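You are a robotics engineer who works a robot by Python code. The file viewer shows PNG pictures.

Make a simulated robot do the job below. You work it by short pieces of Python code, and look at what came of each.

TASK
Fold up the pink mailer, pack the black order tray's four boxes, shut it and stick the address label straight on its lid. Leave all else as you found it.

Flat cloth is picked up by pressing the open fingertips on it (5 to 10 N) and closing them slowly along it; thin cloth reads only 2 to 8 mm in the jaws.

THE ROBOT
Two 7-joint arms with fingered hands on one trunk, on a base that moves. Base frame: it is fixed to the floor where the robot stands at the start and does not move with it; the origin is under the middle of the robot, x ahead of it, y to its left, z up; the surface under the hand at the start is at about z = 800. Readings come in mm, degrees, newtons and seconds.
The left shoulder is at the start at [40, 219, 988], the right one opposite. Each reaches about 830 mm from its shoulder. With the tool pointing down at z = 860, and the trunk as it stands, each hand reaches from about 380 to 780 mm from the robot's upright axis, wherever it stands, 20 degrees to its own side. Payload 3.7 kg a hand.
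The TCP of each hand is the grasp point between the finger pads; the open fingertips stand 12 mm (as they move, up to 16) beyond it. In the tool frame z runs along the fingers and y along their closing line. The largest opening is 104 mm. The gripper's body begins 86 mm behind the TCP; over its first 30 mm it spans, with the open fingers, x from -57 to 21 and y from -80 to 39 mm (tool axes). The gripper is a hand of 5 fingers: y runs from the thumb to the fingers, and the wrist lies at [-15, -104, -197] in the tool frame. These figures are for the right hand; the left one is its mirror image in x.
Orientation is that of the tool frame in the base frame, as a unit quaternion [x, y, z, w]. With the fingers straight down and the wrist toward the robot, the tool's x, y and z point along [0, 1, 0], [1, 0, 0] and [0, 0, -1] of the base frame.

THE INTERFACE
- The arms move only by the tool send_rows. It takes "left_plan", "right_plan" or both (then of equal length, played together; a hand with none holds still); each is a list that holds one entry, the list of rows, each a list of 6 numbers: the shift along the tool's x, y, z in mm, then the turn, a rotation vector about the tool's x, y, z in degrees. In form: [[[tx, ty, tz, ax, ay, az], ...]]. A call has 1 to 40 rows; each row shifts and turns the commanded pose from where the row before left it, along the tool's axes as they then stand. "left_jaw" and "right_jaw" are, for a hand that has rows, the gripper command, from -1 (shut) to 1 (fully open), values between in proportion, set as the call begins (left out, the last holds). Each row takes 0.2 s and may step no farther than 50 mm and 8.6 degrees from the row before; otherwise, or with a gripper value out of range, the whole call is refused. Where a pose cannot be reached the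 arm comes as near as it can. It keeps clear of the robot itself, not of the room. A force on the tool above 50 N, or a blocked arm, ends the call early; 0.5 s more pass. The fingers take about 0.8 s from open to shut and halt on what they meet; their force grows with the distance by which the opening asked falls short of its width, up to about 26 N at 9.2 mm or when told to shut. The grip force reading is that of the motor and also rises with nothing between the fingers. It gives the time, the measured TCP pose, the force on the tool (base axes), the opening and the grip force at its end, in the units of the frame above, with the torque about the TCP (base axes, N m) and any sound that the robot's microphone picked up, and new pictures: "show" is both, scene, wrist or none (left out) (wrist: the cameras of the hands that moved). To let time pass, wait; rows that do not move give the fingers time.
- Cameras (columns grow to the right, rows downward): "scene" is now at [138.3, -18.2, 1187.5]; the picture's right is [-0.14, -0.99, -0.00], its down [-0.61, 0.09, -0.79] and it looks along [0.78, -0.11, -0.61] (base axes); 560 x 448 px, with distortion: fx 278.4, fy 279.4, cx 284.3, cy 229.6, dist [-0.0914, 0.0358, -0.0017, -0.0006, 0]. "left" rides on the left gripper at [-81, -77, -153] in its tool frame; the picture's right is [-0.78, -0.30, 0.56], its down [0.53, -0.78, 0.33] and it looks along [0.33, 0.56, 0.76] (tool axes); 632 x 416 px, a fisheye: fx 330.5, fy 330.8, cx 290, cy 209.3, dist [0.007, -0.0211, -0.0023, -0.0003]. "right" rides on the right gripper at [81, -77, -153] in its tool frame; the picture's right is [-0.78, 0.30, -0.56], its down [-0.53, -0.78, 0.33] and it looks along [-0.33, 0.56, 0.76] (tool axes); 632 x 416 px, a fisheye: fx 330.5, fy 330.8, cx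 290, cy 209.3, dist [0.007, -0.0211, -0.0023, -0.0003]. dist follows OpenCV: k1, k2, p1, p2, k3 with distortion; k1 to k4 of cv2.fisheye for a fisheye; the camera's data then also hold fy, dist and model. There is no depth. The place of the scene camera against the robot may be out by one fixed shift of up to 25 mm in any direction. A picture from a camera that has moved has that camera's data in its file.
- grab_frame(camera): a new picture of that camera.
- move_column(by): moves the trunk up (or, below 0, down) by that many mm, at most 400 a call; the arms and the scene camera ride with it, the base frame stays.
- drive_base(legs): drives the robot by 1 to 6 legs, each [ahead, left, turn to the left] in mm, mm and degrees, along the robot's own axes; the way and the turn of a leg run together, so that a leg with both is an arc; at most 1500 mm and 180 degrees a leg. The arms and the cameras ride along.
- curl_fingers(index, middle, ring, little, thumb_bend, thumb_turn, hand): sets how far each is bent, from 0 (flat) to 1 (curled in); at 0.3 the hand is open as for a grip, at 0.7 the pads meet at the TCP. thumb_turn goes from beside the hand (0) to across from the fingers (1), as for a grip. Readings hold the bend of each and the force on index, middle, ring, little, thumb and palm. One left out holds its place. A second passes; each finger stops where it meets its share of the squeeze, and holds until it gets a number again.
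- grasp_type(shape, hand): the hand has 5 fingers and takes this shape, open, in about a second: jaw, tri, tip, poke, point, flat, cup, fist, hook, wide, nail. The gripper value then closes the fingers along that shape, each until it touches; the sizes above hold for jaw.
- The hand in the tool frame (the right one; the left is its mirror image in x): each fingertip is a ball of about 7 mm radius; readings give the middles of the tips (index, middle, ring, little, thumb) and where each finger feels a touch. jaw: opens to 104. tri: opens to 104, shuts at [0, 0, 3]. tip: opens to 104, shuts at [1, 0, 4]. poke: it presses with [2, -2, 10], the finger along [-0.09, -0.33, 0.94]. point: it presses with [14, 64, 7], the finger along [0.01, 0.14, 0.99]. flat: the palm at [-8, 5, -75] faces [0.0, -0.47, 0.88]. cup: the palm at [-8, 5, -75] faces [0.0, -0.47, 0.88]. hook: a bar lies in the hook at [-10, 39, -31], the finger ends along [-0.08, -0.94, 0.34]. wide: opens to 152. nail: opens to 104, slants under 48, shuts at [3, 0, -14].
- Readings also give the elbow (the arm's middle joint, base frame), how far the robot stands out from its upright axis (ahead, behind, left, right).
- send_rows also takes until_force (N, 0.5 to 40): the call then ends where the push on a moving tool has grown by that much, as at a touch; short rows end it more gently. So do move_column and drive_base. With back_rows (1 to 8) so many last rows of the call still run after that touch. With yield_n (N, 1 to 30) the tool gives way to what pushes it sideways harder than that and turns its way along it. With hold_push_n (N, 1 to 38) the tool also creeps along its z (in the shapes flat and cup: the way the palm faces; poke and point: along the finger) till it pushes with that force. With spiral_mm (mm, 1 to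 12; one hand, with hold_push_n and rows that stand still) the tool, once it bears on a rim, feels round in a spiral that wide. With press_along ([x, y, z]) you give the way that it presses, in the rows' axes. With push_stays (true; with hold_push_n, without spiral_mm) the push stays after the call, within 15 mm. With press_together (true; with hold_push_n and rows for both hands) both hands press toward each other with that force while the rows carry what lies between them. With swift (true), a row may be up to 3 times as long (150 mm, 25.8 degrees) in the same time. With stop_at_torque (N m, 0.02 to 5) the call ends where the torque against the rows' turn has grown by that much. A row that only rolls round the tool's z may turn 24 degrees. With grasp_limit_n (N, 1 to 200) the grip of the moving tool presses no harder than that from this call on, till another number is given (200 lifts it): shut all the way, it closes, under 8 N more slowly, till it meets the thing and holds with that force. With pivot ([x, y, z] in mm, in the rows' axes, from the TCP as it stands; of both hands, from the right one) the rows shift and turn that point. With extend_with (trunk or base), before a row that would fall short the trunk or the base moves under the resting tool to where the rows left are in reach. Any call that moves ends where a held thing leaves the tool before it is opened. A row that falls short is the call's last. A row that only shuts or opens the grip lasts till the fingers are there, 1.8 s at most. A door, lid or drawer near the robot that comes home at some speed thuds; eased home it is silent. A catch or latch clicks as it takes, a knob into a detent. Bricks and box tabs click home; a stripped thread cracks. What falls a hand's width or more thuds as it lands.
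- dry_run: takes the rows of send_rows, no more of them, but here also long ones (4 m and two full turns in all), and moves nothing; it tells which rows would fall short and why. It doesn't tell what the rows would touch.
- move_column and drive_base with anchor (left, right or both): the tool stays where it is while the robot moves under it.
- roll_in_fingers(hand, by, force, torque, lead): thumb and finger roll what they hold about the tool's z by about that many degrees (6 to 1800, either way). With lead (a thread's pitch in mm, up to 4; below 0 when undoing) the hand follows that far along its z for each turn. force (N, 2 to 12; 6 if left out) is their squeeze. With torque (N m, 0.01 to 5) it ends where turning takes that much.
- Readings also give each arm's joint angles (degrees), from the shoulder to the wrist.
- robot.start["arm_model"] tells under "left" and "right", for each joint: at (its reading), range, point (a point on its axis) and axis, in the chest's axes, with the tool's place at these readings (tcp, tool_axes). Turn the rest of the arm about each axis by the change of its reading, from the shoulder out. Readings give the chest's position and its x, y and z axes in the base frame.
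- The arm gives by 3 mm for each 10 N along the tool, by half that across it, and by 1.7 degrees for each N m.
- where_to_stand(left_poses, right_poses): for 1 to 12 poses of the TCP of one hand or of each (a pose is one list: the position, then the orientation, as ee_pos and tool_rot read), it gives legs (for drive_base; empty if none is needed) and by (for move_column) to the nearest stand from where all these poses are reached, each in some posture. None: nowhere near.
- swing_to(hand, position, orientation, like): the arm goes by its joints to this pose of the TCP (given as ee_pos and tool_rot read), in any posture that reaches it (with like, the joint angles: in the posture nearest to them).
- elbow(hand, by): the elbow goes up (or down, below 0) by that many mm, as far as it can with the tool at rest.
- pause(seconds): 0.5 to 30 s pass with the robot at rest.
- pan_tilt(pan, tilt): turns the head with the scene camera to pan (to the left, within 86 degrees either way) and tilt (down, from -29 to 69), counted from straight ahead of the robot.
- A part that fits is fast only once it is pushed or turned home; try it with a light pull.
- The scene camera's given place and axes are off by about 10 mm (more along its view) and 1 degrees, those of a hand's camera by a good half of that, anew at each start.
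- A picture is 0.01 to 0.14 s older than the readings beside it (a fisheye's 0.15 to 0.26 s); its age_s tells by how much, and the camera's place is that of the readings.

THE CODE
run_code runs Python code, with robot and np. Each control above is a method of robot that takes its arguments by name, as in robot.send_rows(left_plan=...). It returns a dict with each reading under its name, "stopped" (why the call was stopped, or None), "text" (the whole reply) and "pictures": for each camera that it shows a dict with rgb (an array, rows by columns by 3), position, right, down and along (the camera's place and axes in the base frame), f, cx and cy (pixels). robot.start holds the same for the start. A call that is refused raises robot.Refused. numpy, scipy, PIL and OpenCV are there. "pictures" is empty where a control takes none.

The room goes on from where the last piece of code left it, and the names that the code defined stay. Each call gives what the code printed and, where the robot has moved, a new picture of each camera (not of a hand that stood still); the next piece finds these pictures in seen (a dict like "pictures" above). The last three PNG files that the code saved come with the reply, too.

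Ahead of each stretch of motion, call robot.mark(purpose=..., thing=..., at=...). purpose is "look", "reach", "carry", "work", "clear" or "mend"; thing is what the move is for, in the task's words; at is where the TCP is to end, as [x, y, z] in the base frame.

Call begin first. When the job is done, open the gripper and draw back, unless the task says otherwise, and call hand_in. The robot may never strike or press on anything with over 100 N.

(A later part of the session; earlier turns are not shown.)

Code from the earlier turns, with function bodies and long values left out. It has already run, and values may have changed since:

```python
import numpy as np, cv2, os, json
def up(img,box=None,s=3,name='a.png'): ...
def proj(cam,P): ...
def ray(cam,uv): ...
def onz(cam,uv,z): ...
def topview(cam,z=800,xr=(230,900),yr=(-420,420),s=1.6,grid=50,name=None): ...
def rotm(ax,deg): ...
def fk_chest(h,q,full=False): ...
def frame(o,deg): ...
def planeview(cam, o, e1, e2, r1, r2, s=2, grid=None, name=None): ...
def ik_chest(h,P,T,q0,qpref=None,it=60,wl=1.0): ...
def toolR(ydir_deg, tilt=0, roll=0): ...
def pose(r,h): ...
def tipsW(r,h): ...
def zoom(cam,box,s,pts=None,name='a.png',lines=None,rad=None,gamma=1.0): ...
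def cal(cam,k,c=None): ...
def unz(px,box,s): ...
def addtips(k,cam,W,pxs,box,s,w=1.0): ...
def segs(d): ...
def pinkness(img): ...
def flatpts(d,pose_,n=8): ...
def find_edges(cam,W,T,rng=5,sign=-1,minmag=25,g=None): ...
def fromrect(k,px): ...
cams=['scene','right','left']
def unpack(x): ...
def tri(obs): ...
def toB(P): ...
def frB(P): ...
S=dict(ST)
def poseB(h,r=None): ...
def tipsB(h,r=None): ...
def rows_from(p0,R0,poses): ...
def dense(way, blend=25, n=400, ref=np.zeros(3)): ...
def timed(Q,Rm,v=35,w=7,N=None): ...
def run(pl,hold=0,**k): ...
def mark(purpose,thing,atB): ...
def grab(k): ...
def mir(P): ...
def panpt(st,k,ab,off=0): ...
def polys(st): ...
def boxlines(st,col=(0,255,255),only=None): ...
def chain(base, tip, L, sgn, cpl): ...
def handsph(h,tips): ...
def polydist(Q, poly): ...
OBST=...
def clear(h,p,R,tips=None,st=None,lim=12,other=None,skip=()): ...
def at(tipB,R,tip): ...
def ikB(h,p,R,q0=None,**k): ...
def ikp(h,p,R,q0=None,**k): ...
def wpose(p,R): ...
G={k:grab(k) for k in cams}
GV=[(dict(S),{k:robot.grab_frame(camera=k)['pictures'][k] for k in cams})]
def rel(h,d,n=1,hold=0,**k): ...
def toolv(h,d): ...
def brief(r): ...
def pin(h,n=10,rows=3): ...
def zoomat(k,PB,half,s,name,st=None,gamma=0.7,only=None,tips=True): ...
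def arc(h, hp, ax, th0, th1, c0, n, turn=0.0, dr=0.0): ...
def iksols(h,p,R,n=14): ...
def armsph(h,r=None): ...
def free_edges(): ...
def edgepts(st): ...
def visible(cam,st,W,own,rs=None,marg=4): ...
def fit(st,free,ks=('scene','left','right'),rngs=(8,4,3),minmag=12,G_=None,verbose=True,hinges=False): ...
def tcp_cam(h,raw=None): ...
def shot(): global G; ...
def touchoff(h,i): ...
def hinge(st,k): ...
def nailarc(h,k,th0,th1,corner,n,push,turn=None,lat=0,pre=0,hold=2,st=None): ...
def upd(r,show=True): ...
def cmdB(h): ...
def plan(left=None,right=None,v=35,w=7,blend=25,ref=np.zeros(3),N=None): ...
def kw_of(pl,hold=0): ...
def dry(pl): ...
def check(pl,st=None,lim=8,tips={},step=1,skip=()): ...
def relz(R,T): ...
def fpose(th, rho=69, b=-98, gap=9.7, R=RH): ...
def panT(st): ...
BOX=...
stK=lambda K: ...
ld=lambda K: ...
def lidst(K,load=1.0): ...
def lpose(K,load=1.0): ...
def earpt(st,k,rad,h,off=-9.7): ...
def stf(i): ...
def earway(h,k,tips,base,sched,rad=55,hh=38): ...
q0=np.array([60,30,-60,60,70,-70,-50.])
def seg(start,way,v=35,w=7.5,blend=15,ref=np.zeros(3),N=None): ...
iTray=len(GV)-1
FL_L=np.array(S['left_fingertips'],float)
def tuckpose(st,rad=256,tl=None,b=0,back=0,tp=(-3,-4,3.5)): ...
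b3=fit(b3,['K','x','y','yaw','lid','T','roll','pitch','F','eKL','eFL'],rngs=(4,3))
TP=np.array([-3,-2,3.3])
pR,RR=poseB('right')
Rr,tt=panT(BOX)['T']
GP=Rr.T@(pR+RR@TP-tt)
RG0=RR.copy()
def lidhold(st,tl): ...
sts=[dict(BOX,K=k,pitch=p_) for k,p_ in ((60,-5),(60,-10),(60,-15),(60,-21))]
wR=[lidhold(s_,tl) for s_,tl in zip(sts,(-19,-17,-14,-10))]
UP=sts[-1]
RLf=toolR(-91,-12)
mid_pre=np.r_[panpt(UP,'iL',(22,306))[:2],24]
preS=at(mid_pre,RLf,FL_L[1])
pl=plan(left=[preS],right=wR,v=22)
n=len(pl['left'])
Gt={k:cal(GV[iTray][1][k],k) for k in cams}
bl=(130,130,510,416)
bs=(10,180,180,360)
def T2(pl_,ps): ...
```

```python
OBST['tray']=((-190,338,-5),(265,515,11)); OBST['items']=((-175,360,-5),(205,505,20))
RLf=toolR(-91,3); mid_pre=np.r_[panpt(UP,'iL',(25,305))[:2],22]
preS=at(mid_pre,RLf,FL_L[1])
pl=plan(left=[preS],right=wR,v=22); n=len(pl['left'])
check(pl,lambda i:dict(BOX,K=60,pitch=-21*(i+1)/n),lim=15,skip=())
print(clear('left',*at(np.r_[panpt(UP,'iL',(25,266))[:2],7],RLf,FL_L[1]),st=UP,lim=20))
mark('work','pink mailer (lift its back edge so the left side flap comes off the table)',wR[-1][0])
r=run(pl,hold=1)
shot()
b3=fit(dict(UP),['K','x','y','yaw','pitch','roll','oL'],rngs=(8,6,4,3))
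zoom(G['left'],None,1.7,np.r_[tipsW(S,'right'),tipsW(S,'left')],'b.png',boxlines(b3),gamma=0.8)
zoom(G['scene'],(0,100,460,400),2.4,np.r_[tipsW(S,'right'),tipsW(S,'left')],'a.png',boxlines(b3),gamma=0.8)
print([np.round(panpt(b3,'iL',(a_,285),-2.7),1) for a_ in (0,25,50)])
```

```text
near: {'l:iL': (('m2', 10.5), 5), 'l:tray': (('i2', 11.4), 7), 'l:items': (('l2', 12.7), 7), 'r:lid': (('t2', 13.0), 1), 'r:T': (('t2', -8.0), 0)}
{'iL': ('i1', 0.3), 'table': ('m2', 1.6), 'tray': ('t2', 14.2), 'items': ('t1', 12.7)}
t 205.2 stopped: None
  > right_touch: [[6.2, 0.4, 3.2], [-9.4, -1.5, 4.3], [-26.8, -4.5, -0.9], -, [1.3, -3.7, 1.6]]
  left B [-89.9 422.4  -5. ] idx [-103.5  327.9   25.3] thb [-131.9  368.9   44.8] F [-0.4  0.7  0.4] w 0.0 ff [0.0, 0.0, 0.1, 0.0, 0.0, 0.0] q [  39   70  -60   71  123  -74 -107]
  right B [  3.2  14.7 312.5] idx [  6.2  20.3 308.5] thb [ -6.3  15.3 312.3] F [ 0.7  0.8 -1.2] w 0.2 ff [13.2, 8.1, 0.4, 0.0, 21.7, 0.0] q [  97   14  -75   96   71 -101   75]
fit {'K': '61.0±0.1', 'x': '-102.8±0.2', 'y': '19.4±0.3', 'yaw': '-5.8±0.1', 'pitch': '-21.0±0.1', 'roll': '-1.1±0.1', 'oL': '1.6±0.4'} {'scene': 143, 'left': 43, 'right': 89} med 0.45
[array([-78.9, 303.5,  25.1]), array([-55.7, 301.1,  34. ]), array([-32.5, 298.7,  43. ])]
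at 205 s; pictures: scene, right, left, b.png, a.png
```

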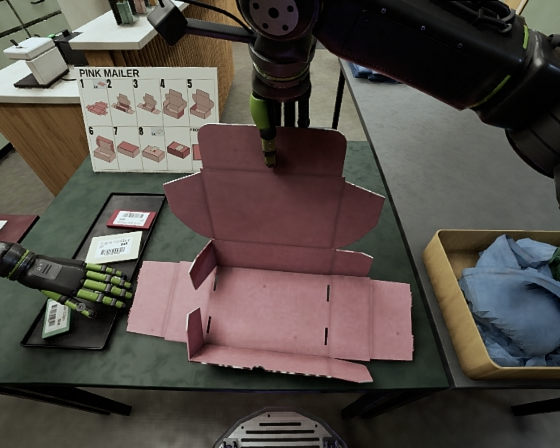

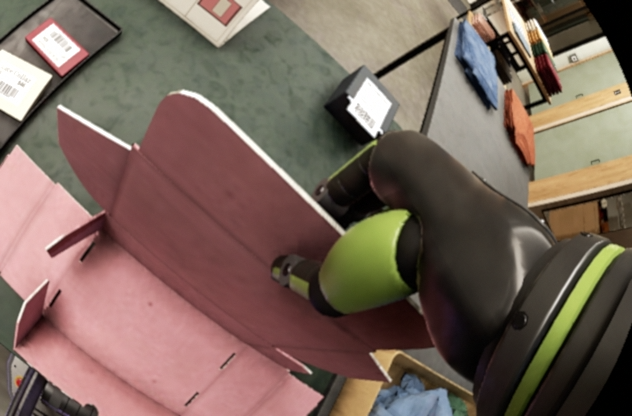

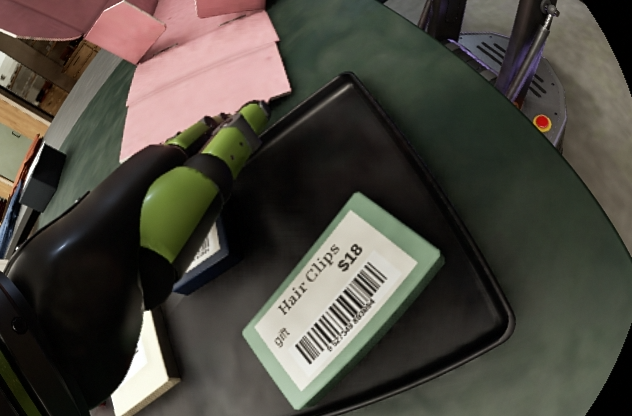

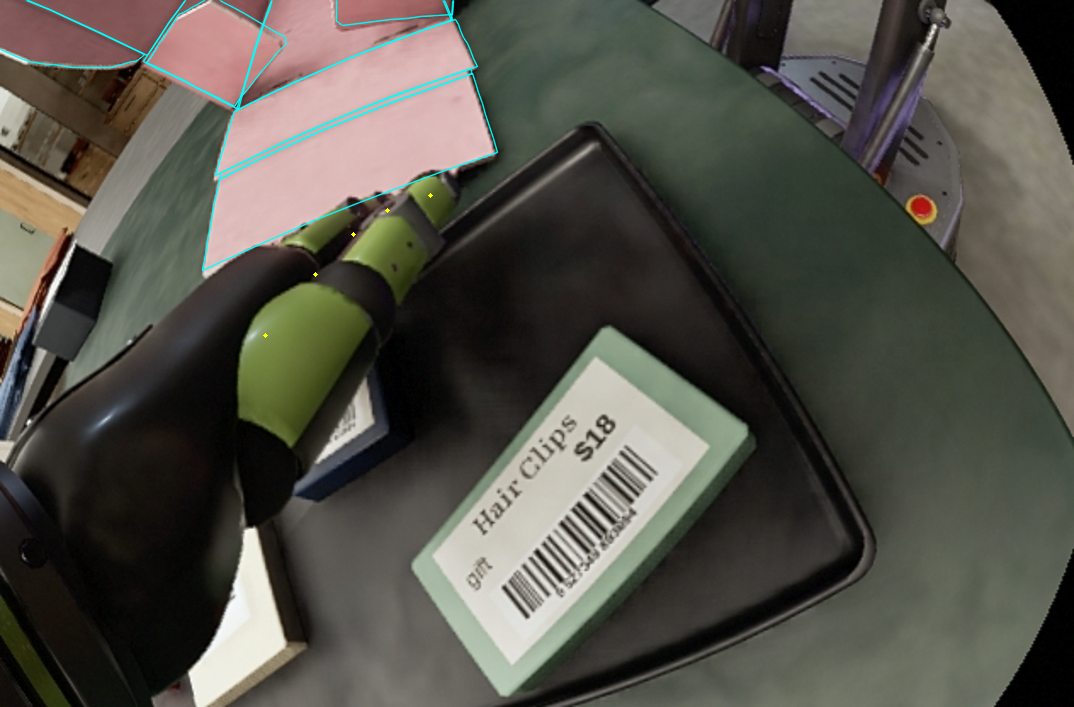

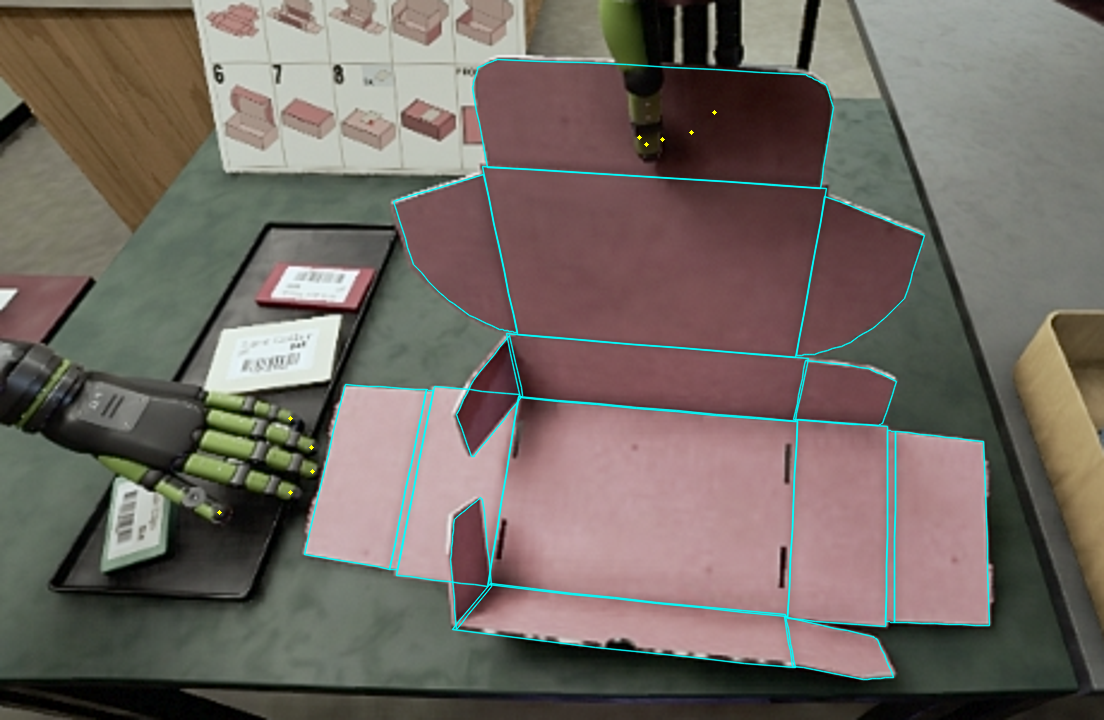

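```python
UP=dict(b3,oL=0,roll=-0.7)
RLf=toolR(-95,3)
w=[at(np.r_[panpt(UP,'iL',(24,294))[:2],9],toolR(-93,3),FL_L[1]),at(np.r_[panpt(UP,'iL',(27,265))[:2],7.5],RLf,FL_L[1])]
pl=plan(left=w,v=14,blend=6); check(pl,UP,lim=12); print(len(pl['left']))
mark('reach','pink mailer left side flap (under its edge)',w[-1][0])
r=run(pl)
print(np.round(tipsB('left'),1))
```

```text
near: {'l:iL': (('i1', -2.9), 5), 'l:tray': (('i1', 3.0), 2), 'l:items': (('i1', 5.4), 2), 'l:table': (('m2', 2.1), 5)}
6
t 206.8 stopped: None
  > left_touch: [[-12.2, 92.2, -39.1], -, -, -, -]
  > right_touch: [[5.6, -0.6, 2.7], [-11.7, -2.6, 3.4], [-26.2, -6.2, -1.8], -, [-0.7, -4.3, 2.3]]
  left B [-54.9 387.2 -18.6] idx [-74.5 294.2  10.2] thb [-100.7  336.6   30.9] F [ 0.2 -0.1 -0.5] w 0.0 ff [0.4, 0.0, 0.0, 0.0, 0.0, 0.0] q [  42   62  -61   67  117  -76 -106]
  right B [  3.4  14.8 312.3] idx [  6.1  21.1 308.6] thb [ -6.1  15.3 312.1] F [-0.5  0.3 -1.6] w 0.2 ff [14.9, 7.6, 0.7, 0.1, 22.8, 0.0] q [  97   14  -75   96   72 -101   75]
[[ -74.5  294.2   10.2]
 [ -53.6  281.5    7.6]
 [ -31.2  287.8   10.9]
 [  -6.4  309.6   21.4]
 [-100.7  336.6   30.9]]
at 207 s; pictures: scene, left
```

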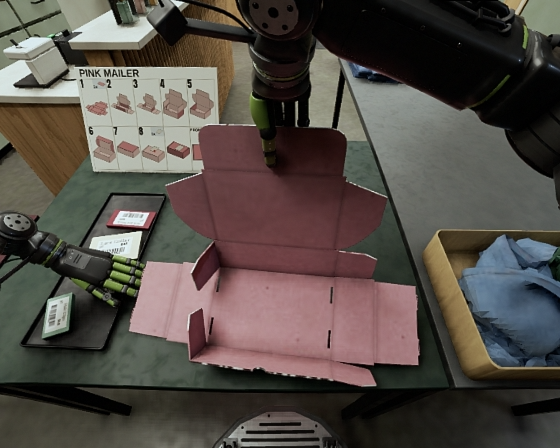

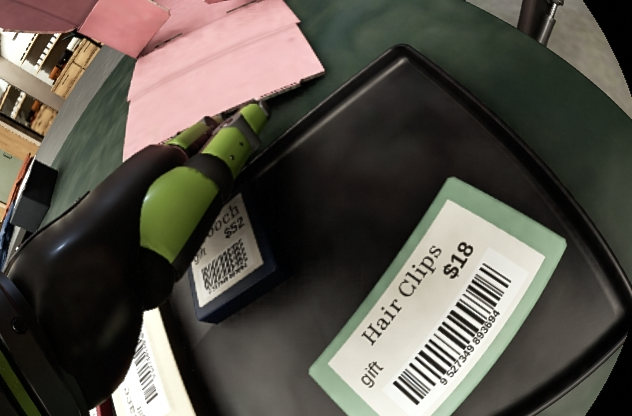

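```python
shot()
b3=fit(dict(UP,y=14),['K','x','y','yaw','pitch','roll','oL'],rngs=(8,6,4,3))
zoom(G['left'],None,1.7,np.r_[tipsW(S,'right'),tipsW(S,'left')],'b.png',boxlines(b3),gamma=0.8)
zoom(G['scene'],(0,100,460,400),2.4,np.r_[tipsW(S,'right'),tipsW(S,'left')],'a.png',boxlines(b3),gamma=0.8)
Rr,tt=panT(b3)['iL']; print('left tips local',np.round((tipsB('left')-tt)@Rr,1))
Rr,tt=panT(b3)['T']; print('right tips local',np.round((tipsB('right')-tt)@Rr,1)); print(np.round(Rr.T@poseB('right')[1],2))
```

```text
fit {'K': '59.8±0.1', 'x': '-106.8±0.2', 'y': '14.5±0.3', 'yaw': '-6.5±0.1', 'pitch': '-21.3±0.1', 'roll': '-2.6±0.1', 'oL': '3.4±0.3'} {'scene': 145, 'left': 34, 'right': 88} med 0.52
left tips local [[ -0.4 281.4 -16.2]
 [ 19.3 271.  -26.6]
 [ 40.6 279.8 -31.4]
 [ 65.  304.2 -30. ]
 [-21.7 321.   13.7]]
right tips local [[335.5   9.4  -6.2]
 [335.5 -10.8  -6.7]
 [339.3 -24.1  -9.2]
 [351.3 -37.7 -13.6]
 [337.    1.9   5.5]]
[[ 0.   -0.03 -1.  ]
 [ 0.98  0.18 -0.  ]
 [ 0.18 -0.98  0.03]]
at 207 s; pictures: b.png, a.png
```

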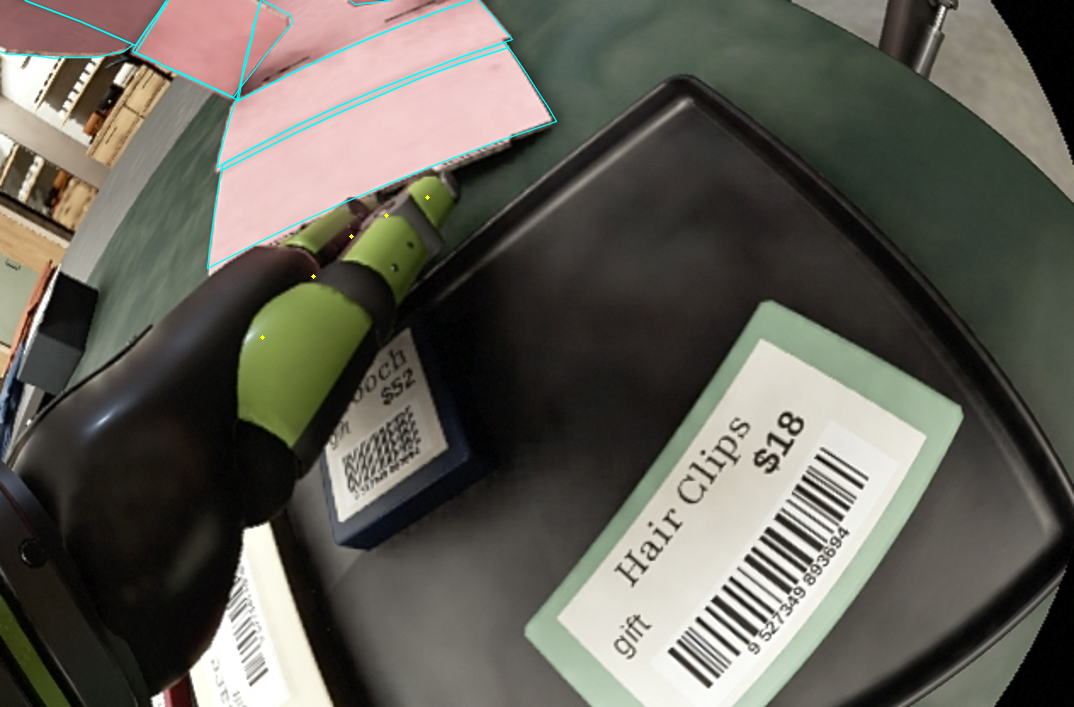

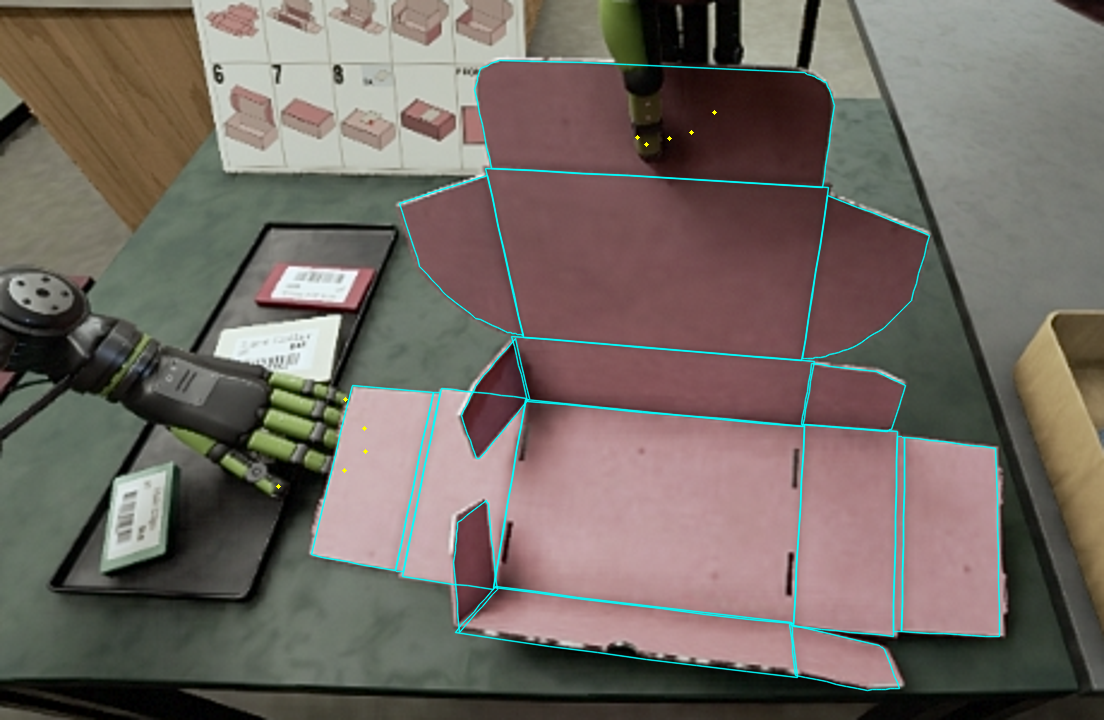

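```python
CUR=dict(b3,roll=0,oL=0)
Rr,tt=panT(CUR)['T']; Rrel=Rr.T@poseB('right')[1]; GP=np.array([335.6,2.0,-0.5])
def lidhold(st):
    Rr,tt=panT(st)['T']; return at(Rr@GP+tt,Rr@Rrel,TP)
DOWN=dict(CUR,x=-105,y=21,pitch=0,K=74)
sts=[dict(CUR,x=-106.8+1.8*f,y=26-5*f,pitch=-21.3*(1-f),K=60+14*f) for f in (0.25,0.5,0.75,0.98)]
wR=[lidhold(s_) for s_ in sts]; print([np.round(w[0]) for w in wR], np.round(lidhold(DOWN)[0],1))
m0=tipsB('left')[1]
wL=[at(m0+[0,-4,16],toolR(-96,9),FL_L[1])]
pl=plan(left=wL,right=wR,v=16); print(len(pl['left']))
mark('work','pink mailer (set it down and hold it by the lid)',wR[-1][0])
r=run(pl,hold=1)
shot()
b3=fit(dict(DOWN,oL=10,sL=3,iL=3),['K','x','y','yaw','pitch','roll','oL','iL'],rngs=(8,6,4,3))
zoom(G['left'],None,1.7,np.r_[tipsW(S,'right'),tipsW(S,'left')],'b.png',boxlines(b3),gamma=0.8)
zoom(G['scene'],(0,100,460,400),2.4,np.r_[tipsW(S,'right'),tipsW(S,'left')],'a.png',boxlines(b3),gamma=0.8)
Rr,tt=panT(b3)['iL']; print('left tips local',np.round((tipsB('left')-tt)@Rr,1))
```

```text
[array([ 13.,  17., 298.]), array([ 25.,  14., 282.]), array([ 36.,  12., 266.]), array([ 44.,   9., 250.])] [ 45.1   9.3 248.7]
6
t 208.7 stopped: None
  > left_touch: [-, -, [32.2, 86.5, -46.4], -, -]
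  > right_touch: [[6.1, -0.1, 2.4], [-10.7, -2.7, 3.6], [-24.9, -5.1, -1.1], -, [0.2, -4.1, 1.9]]
  left B [-55.5 380.6 -12.9] idx [-75.7 291.5  26. ] thb [-101.2  336.2   42.3] F [-0.3  0.  -0.3] w 0.0 ff [0.0, 0.0, 0.5, 0.0, 0.0, 0.1] q [  42   60  -59   61  122  -81 -111]
  right B [ 44.   10.1 250.1] idx [ 46.2  16.5 246.2] thb [ 35.3  10.3 250.4] F [ 0.2 -0.3 -0.6] w 0.2 ff [13.8, 8.4, 1.3, 0.1, 23.7, 0.0] q [ 90  13 -77  84  70 -94  65]
fit {'K': '71.2±0.1', 'x': '-111.3±0.2', 'y': '23.7±0.3', 'yaw': '-5.6±0.1', 'pitch': '-1.4±0.1', 'roll': '0.1±0.1', 'oL': '9.5±1.1', 'iL': '6.8±2.2'} {'scene': 144, 'left': 79, 'right': 83} med 0.46
left tips local [[ 10.  270.9 -12.6]
 [ 31.9 260.  -17.2]
 [ 52.6 269.3 -13.1]
 [ 76.7 294.2 -13.4]
 [-19.4 316.1 -10.5]]
at 209 s; pictures: scene, right, left, b.png, a.png
```

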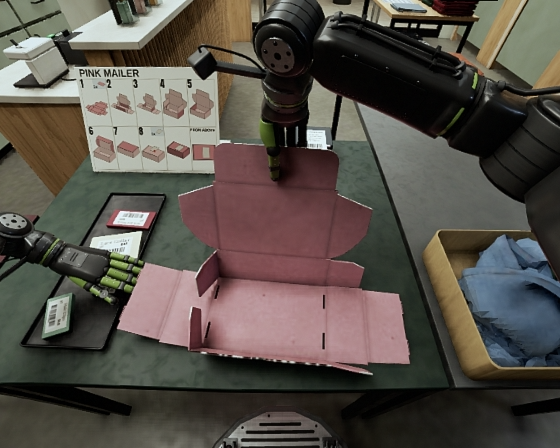

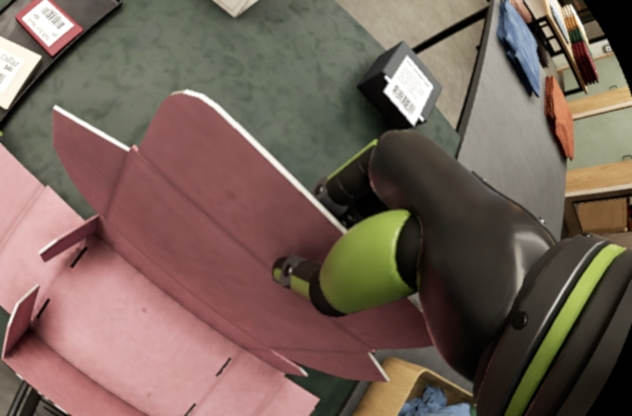

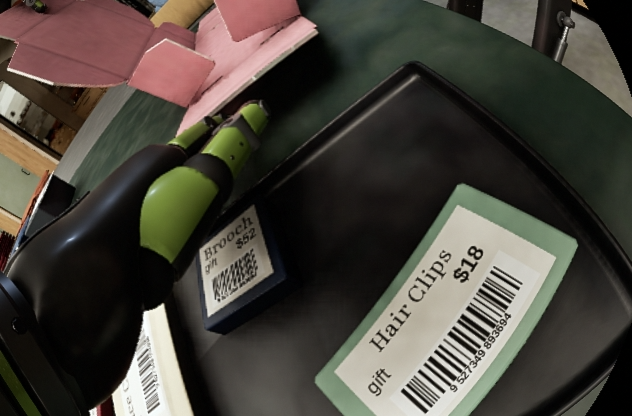

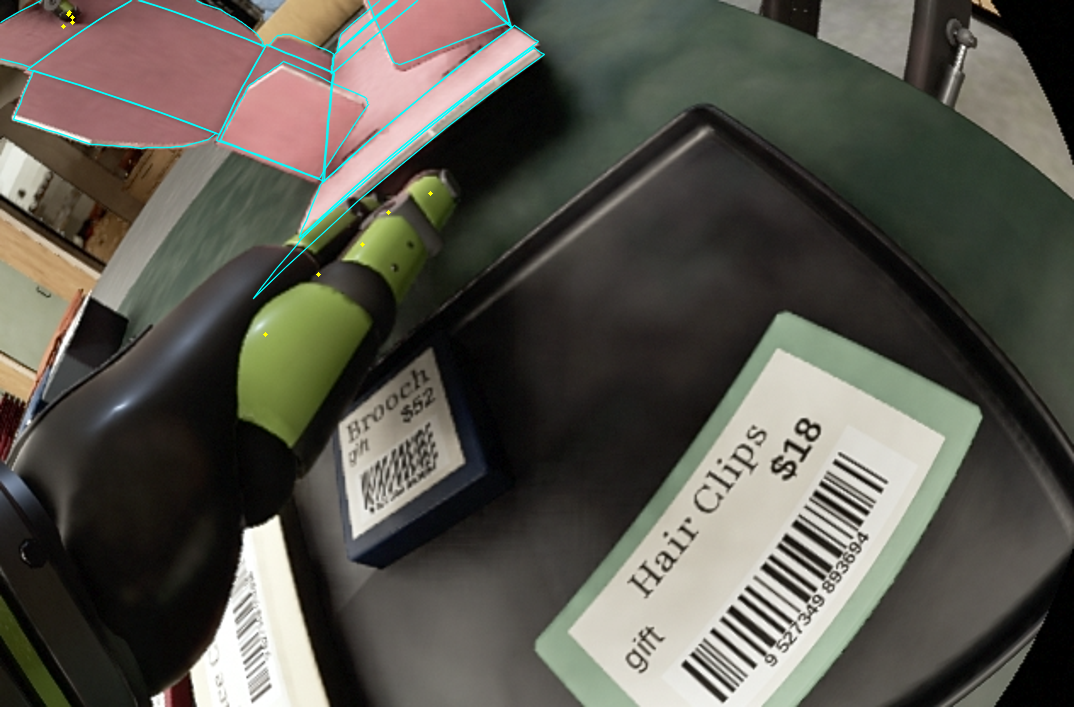

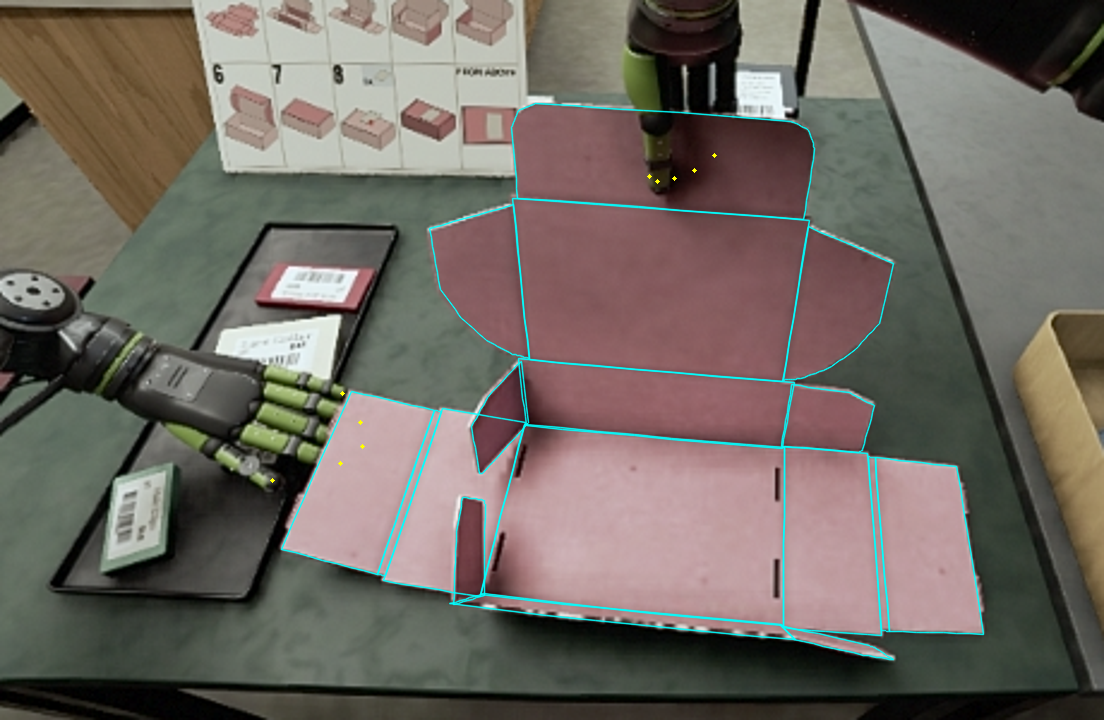

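```python
CUR=dict(b3,roll=0)
Rr,tt=panT(CUR)['T']; pR,RR=poseB('right'); Rrel=Rr.T@RR; GP=Rr.T@(pR+RR@TP-tt); print(np.round(GP,1))
wR=[lidhold(dict(CUR,pitch=p_,K=k)) for p_,k in ((-0.6,76),(-0.2,81),(0,87))]
print([np.round(w[0],1) for w in wR])
pl=plan(right=wR,v=16); print(len(pl['right']))
mark('work','pink mailer lid (hold it upright and press the box down)',wR[-1][0])
r=run(pl,hold=2,hold_push_n=7,press_along=[0,0,1],push_stays=True)
shot()
b3=fit(dict(CUR,pitch=0,K=87),['K','x','y','yaw','lid','T','oL','iL'],rngs=(8,6,4,3))
zoom(G['left'],None,1.7,np.r_[tipsW(S,'right'),tipsW(S,'left')],'b.png',boxlines(b3),gamma=0.8)
zoom(G['scene'],(0,100,460,400),2.4,np.r_[tipsW(S,'right'),tipsW(S,'left')],'a.png',boxlines(b3),gamma=0.8)
Rr,tt=panT(b3)['iL']; print('left tips local',np.round((tipsB('left')-tt)@Rr,1))
```

```text
[ 3.347e+02 -1.700e+00 -3.000e-01]
[array([ 26.8,  11.8, 252.6]), array([  6.5,  13.8, 255.5]), array([-19.4,  16.4, 257.6])]
6
t 210.8 stopped: None
  > left_mean force: [0.53, 0.54, -0.82]
  > left_touch: [-, -, [32.6, 87.9, -44.6], -, -]
  > right_mean force: [0.25, -1.15, 7.82]
  > right_touch: [[5.7, -0.7, 3.2], [-11.4, -3.3, 3.1], [-26.4, -5.5, -0.8], -, [0.3, -4.0, 1.8]]
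  left B [-55.3 380.4 -13.3] idx [-75.4 291.2  25.6] thb [-99.9 335.4  41.6] F [ 0.4 -0.4 -1.2] w 0.0 ff [0.0, 0.0, 0.8, 0.0, 0.1, 0.0] q [  42   60  -59   61  122  -81 -111]
  right B [-20.8  16.7 256.2] idx [-17.6  22.9 252.8] thb [-29.3  16.8 254.3] F [ 0.3 -0.9  7.1] w 0.2 ff [14.8, 8.9, 1.1, 0.0, 24.5, 0.1] q [  91   15  -80  110   59 -100   85]
fit {'K': '87.5±0.4', 'x': '-116.2±0.2', 'y': '24.0±0.2', 'yaw': '-6.2±0.0', 'lid': '-0.1±0.6', 'T': '-1.1±0.7', 'oL': '8.4±0.9', 'iL': '10.8±2.1'} {'scene': 142, 'left': 61, 'right': 81} med 0.47
left tips local [[ 11.4 271.5 -12. ]
 [ 33.6 260.9 -15.6]
 [ 54.7 270.6 -11.2]
 [ 77.7 296.1 -12.7]
 [-17.7 315.8 -12.7]]
at 211 s; pictures: scene, right, b.png, a.png
```

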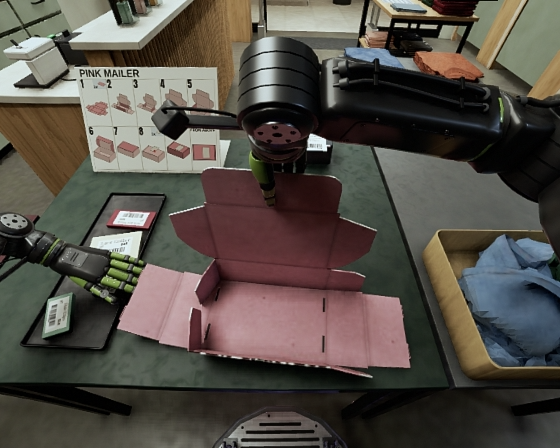

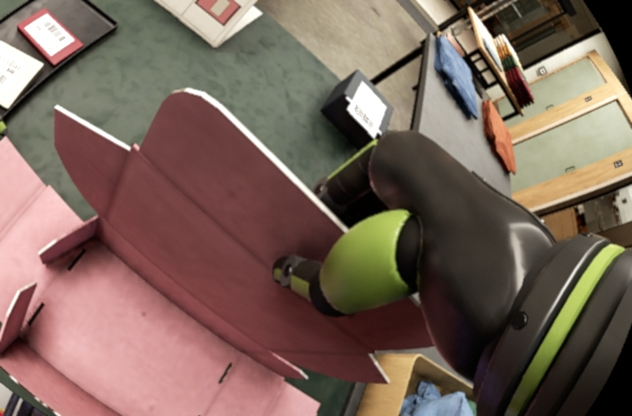

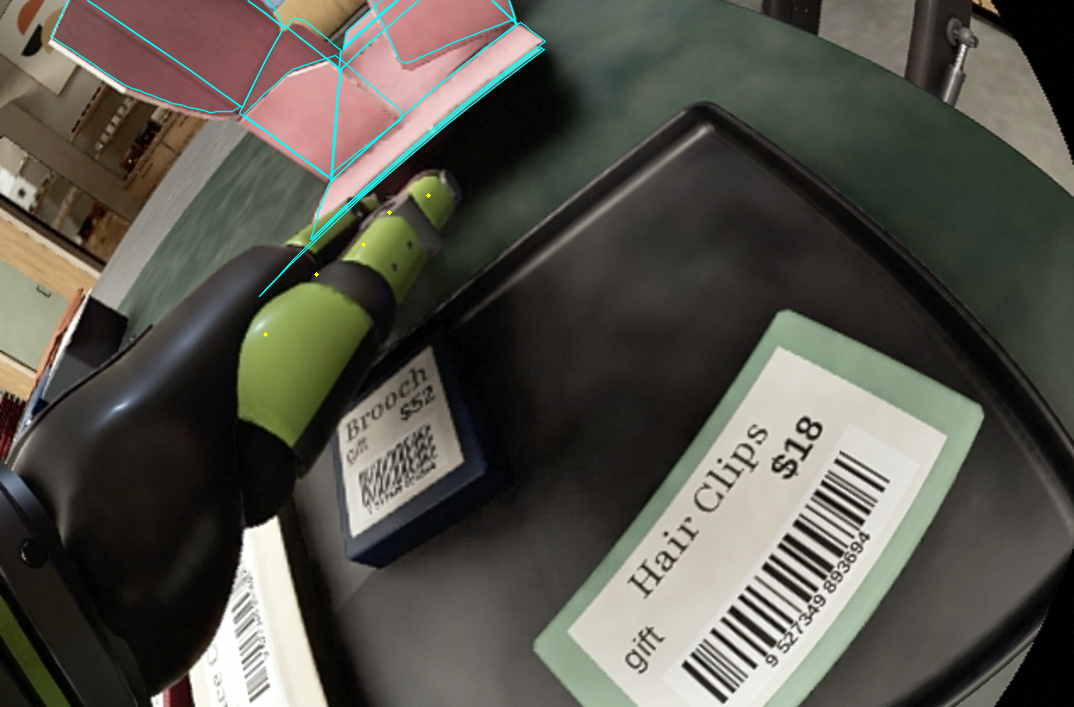

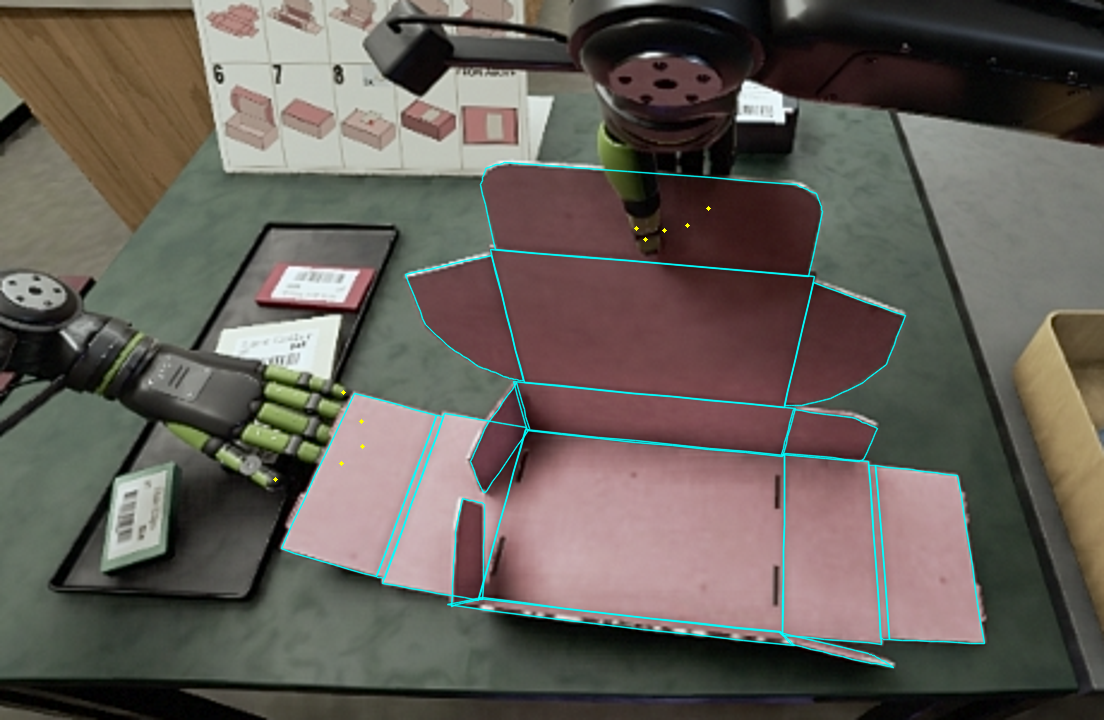

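```python
BOX.update({k:b3[k] for k in ('x','y','yaw','K')}); BOX.update(lid=0,T=0,pitch=0,roll=0)
def sidest(o,si,side='L',**k): 
    e={'eK'+side:float(np.interp(o,[25,90],[BOX['eK'+side],90])),'eF'+side:float(np.interp(o,[50,90],[BOX['eF'+side],90]))}
    return dict(BOX,**{'o'+side:o,'s'+side:si/2,'i'+side:si/2},**e,**k)
def flatpose(o,si,la,lb,tl,off=-9.7):
    return at(panpt(sidest(o,si),'iL',(la,lb),off),toolR(BOX['yaw']-90,tl),FL_L[1])
sA=[(18,17,24,256,9,-13),(30,16,14,250,8,-11),(45,15,6,247,6,-9.7),(60,15,2,247,4,-9.7),(75,16,0,250,2,-9.7),(88,20,0,256,0,-9.7)]
q=S['left_joint angles']
for s_ in sA:
    p,R=flatpose(*s_); q,e,ea,pts=ikB('left',p,R,q0)
    print(s_[:2],np.round(p+R@FL_L[1]),np.round(q).astype(int),round(e,1),clear('left',p,R,st=sidest(*s_[:2]),lim=20,other=('right',*poseB('right'),None),skip=('m2',)))
pl=plan(left=[flatpose(*s_) for s_ in sA[:4]],v=18,w=5,blend=10,ref=FL_L[1]); print(len(pl['left'])); dry(pl)
```

```text
(18, 17) [-65. 270.  44.] [  30   58  -37   69  111  -86 -103] 0.0 {'iL': ('r2', 8.2)}
(30, 16) [-77. 254.  65.] [ 27  62 -36  79 112 -84 -97] 0.0 {'iL': ('r2', 7.7)}
(45, 15) [-87. 232.  89.] [ 27  67 -36  89 113 -80 -90] 0.0 {'iL': ('r2', 7.9)}
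(60, 15) [-94. 206. 108.] [ 30  69 -39  97 112 -77 -82] 0.0 {'iL': ('r2', 9.3)}
(75, 16) [-100.  176.  123.] [ 35  70 -44 105 110 -75 -74] 0.0 {'iL': ('r2', 10.3)}
(88, 20) [-103.  142.  132.] [ 42  68 -49 110 106 -73 -65] 0.0 {'iL': ('r2', 10.7)}
9
dry: every row is in reach []
at 211 s; pictures: scene
```

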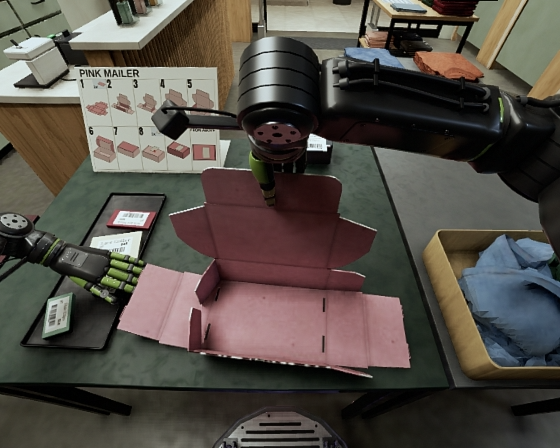

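```python
mark('work','pink mailer left side wall (fold up)',pl['left'][-1][0])
r=run(pl,hold=2)
def look(st,free,rngs=(10,6,4,3),cam='left',sb=(60,100,460,400),ss=2.7):
    shot(); b=fit(dict(st),free,rngs=rngs) if free else st
    T=np.r_[tipsW(S,'right'),tipsW(S,'left')]
    for k,n in zip([cam] if isinstance(cam,str) else cam,('b.png','c.png')): zoom(G[k],None,1.7,T,n,boxlines(b),gamma=0.8)
    zoom(G['scene'],sb,ss,T,'a.png',boxlines(b),gamma=0.8); return b
def loc(st,k,h):
    Rr,tt=panT(st)[k]; return np.round((tipsB(h)-tt)@Rr,1)
b3=look(sidest(60,15),['x','y','yaw','oL','iL','K','F'],cam=('left','right'))
print(loc(b3,'iL','left'))
```

```text
t 213.4 stopped: None
  > left_mean force: [0.34, 0.86, -0.66]
  > left_touch: [-, [13.9, 115.8, -20.4], -, -, -]
  > right_mean force: [0.92, -0.03, 6.19]
  > right_touch: [[4.9, -0.2, 3.0], [-11.2, -3.1, 3.4], [-26.5, -5.1, -0.4], -, [-0.8, -4.0, 1.9]]
  left B [-92.8 312.2  80.7] idx [-114.3  220.3  111.9] thb [-138.4  263.3  131.4] F [1.  1.2 0.4] w 0.0 ff [0.0, 1.3, 0.0, 0.0, 0.1, 0.1] q [ 45  73 -59  97 118 -72 -86]
  right B [-20.9  17.1 255.7] idx [-17.   21.1 252. ] thb [-29.4  17.2 253.8] F [1.  1.6 6.8] w 0.2 ff [12.1, 10.2, 3.1, 0.0, 24.9, 0.0] q [  91   16  -80  110   59 -100   85]
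fit {'x': '-116.8±0.3', 'y': '22.3±0.3', 'yaw': '-5.6±0.1', 'oL': '55.6±0.9', 'iL': '16.8±2.0', 'K': '86.9±0.1', 'F': '68.7±0.4'} {'scene': 136, 'left': 70, 'right': 71} med 0.79
[[-16.9 254.4 -19.7]
 [  3.2 252.3  -7.2]
 [ 28.  255.1 -16.6]
 [ 49.8 268.3 -38.4]
 [-45.2 280.7 -56.1]]
at 213 s; pictures: scene, left, b.png, c.png, a.png
```

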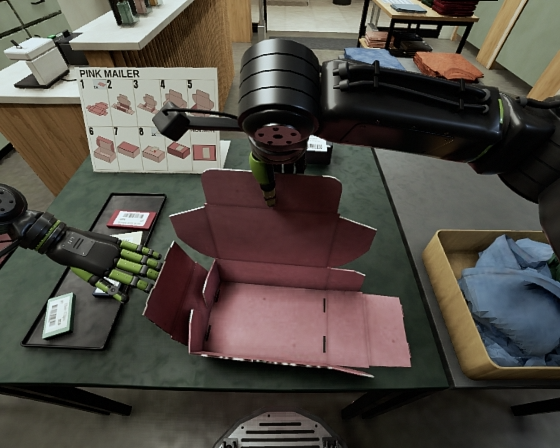

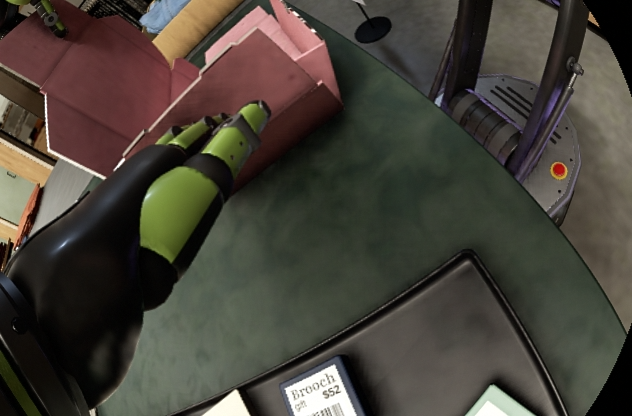

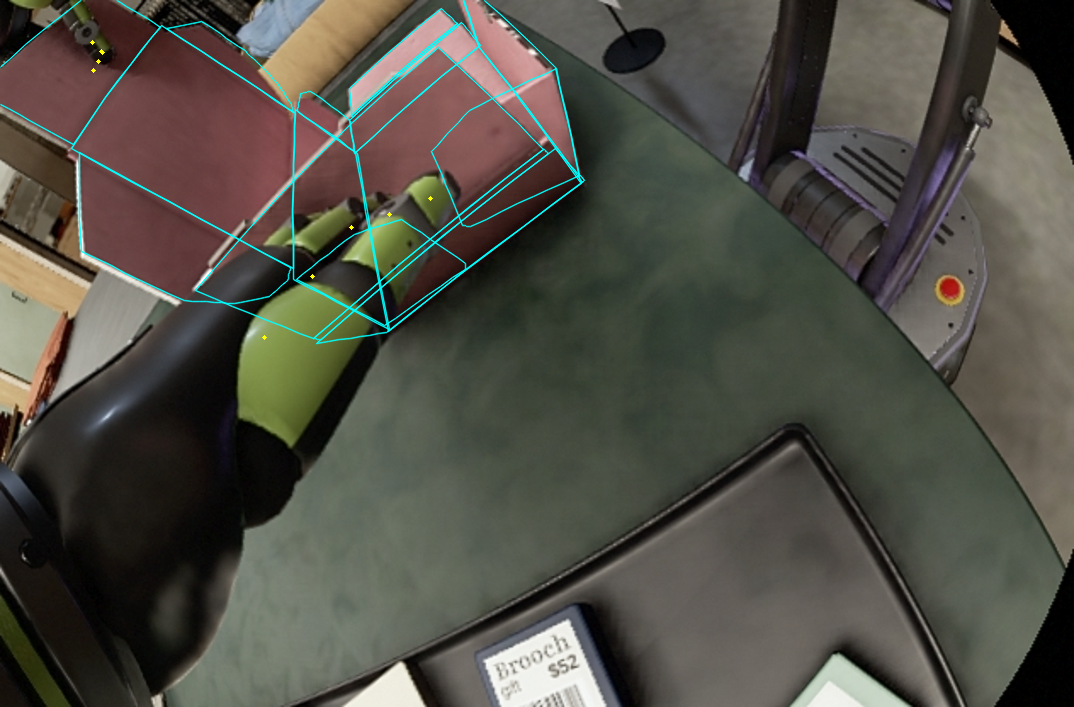

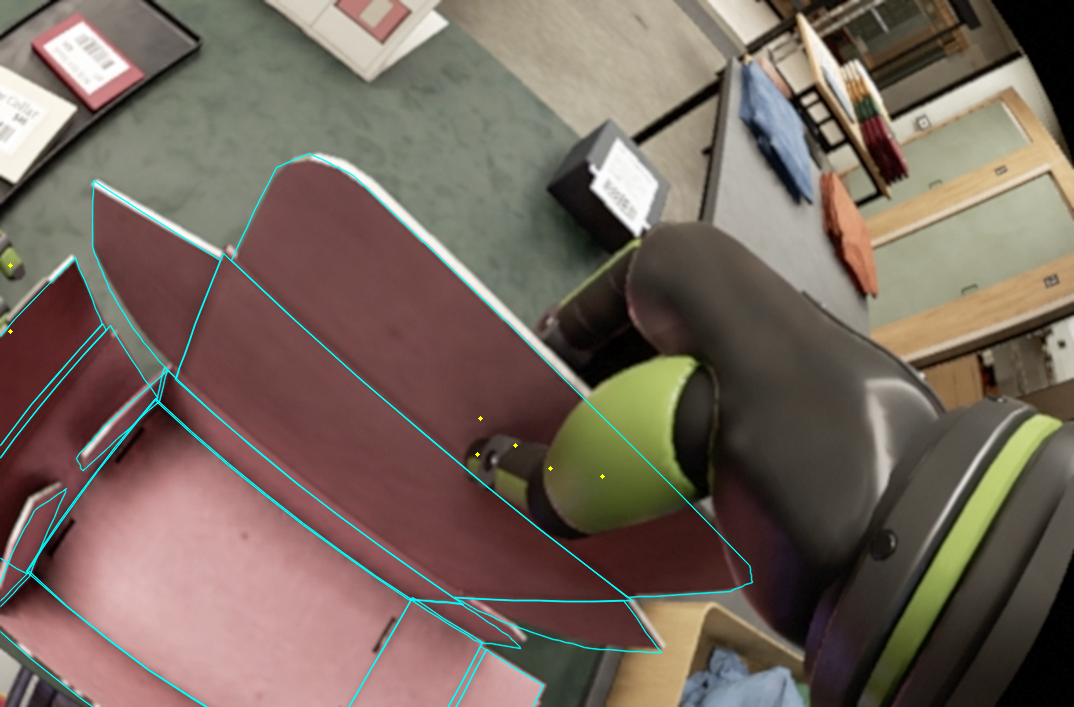

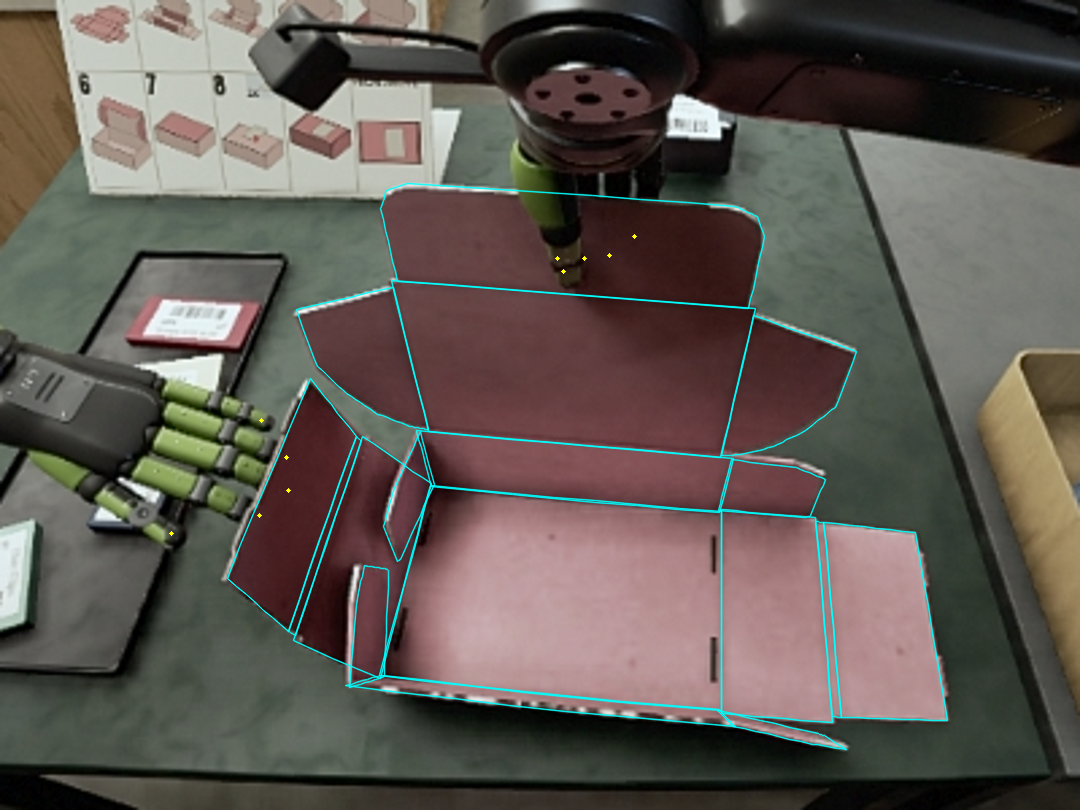

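```python
BOX.update({k:b3[k] for k in ('x','y','yaw','K','F')})
sA=[(70,24,1,254,4,-9.7),(82,26,0,258,3,-9.7),(90,32,0,263,2,-9.7),(92,48,0,268,2,-9.7)]
pl=plan(left=[flatpose(*s_) for s_ in sA],v=18,w=5,blend=10,ref=FL_L[1]); print(len(pl['left']))
print(clear('left',*pl['left'][-1],st=sidest(92,48),lim=20,other=('right',*poseB('right'),None),skip=('m2',)))
mark('work','pink mailer left side wall (fold up and over)',pl['left'][-1][0])
r=run(pl,hold=2)
b3=look(sidest(90,50),['x','y','yaw','oL','iL','K','F'],cam=('left','right'))
print(loc(b3,'iL','left'))
```

```text
8
{'iL': ('r2', 9.5)}
t 215.9 stopped: None
  > left_mean force: [0.83, 1.57, 0.82]
  > left_touch: [-, [11.0, 114.9, -26.3], -, -, -]
  > right_mean force: [0.11, -0.38, 6.65]
  > right_touch: [[7.4, -0.4, 3.4], [-10.2, -3.1, 3.3], [-26.8, -4.8, -1.7], -, [-2.1, -5.5, 2.3]]
  left B [-110.8  204.9  103.3] idx [-131.4  111.8  131.2] thb [-156.   153.7  152.2] F [-0.2  2.1  0.7] w 0.0 ff [0.0, 1.8, 0.1, 0.0, 0.0, 0.0] q [ 48  66 -60 114 106 -66 -60]
  right B [-20.9  18.2 255.3] idx [-16.6  24.8 251.7] thb [-29.5  16.4 253.6] F [ 1.3 -0.4  5.8] w 0.2 ff [12.1, 10.4, 3.6, 0.0, 25.3, 0.0] q [  91   15  -80  110   59 -100   85]
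fit {'x': '-116.9±0.2', 'y': '22.1±0.3', 'yaw': '-5.6±0.1', 'oL': '92.1±1.2', 'iL': '20.2±3.0', 'K': '86.9±0.1', 'F': '69.5±0.3'} {'scene': 116, 'left': 79, 'right': 65} med 0.72
[[-23.1 262.4 -15.8]
 [ -1.1 277.7 -10.7]
 [ 19.6 263.4 -14.3]
 [ 43.4 254.4 -38. ]
 [-51.7 247.7 -57.9]]
at 216 s; pictures: scene, left, b.png, c.png, a.png
```

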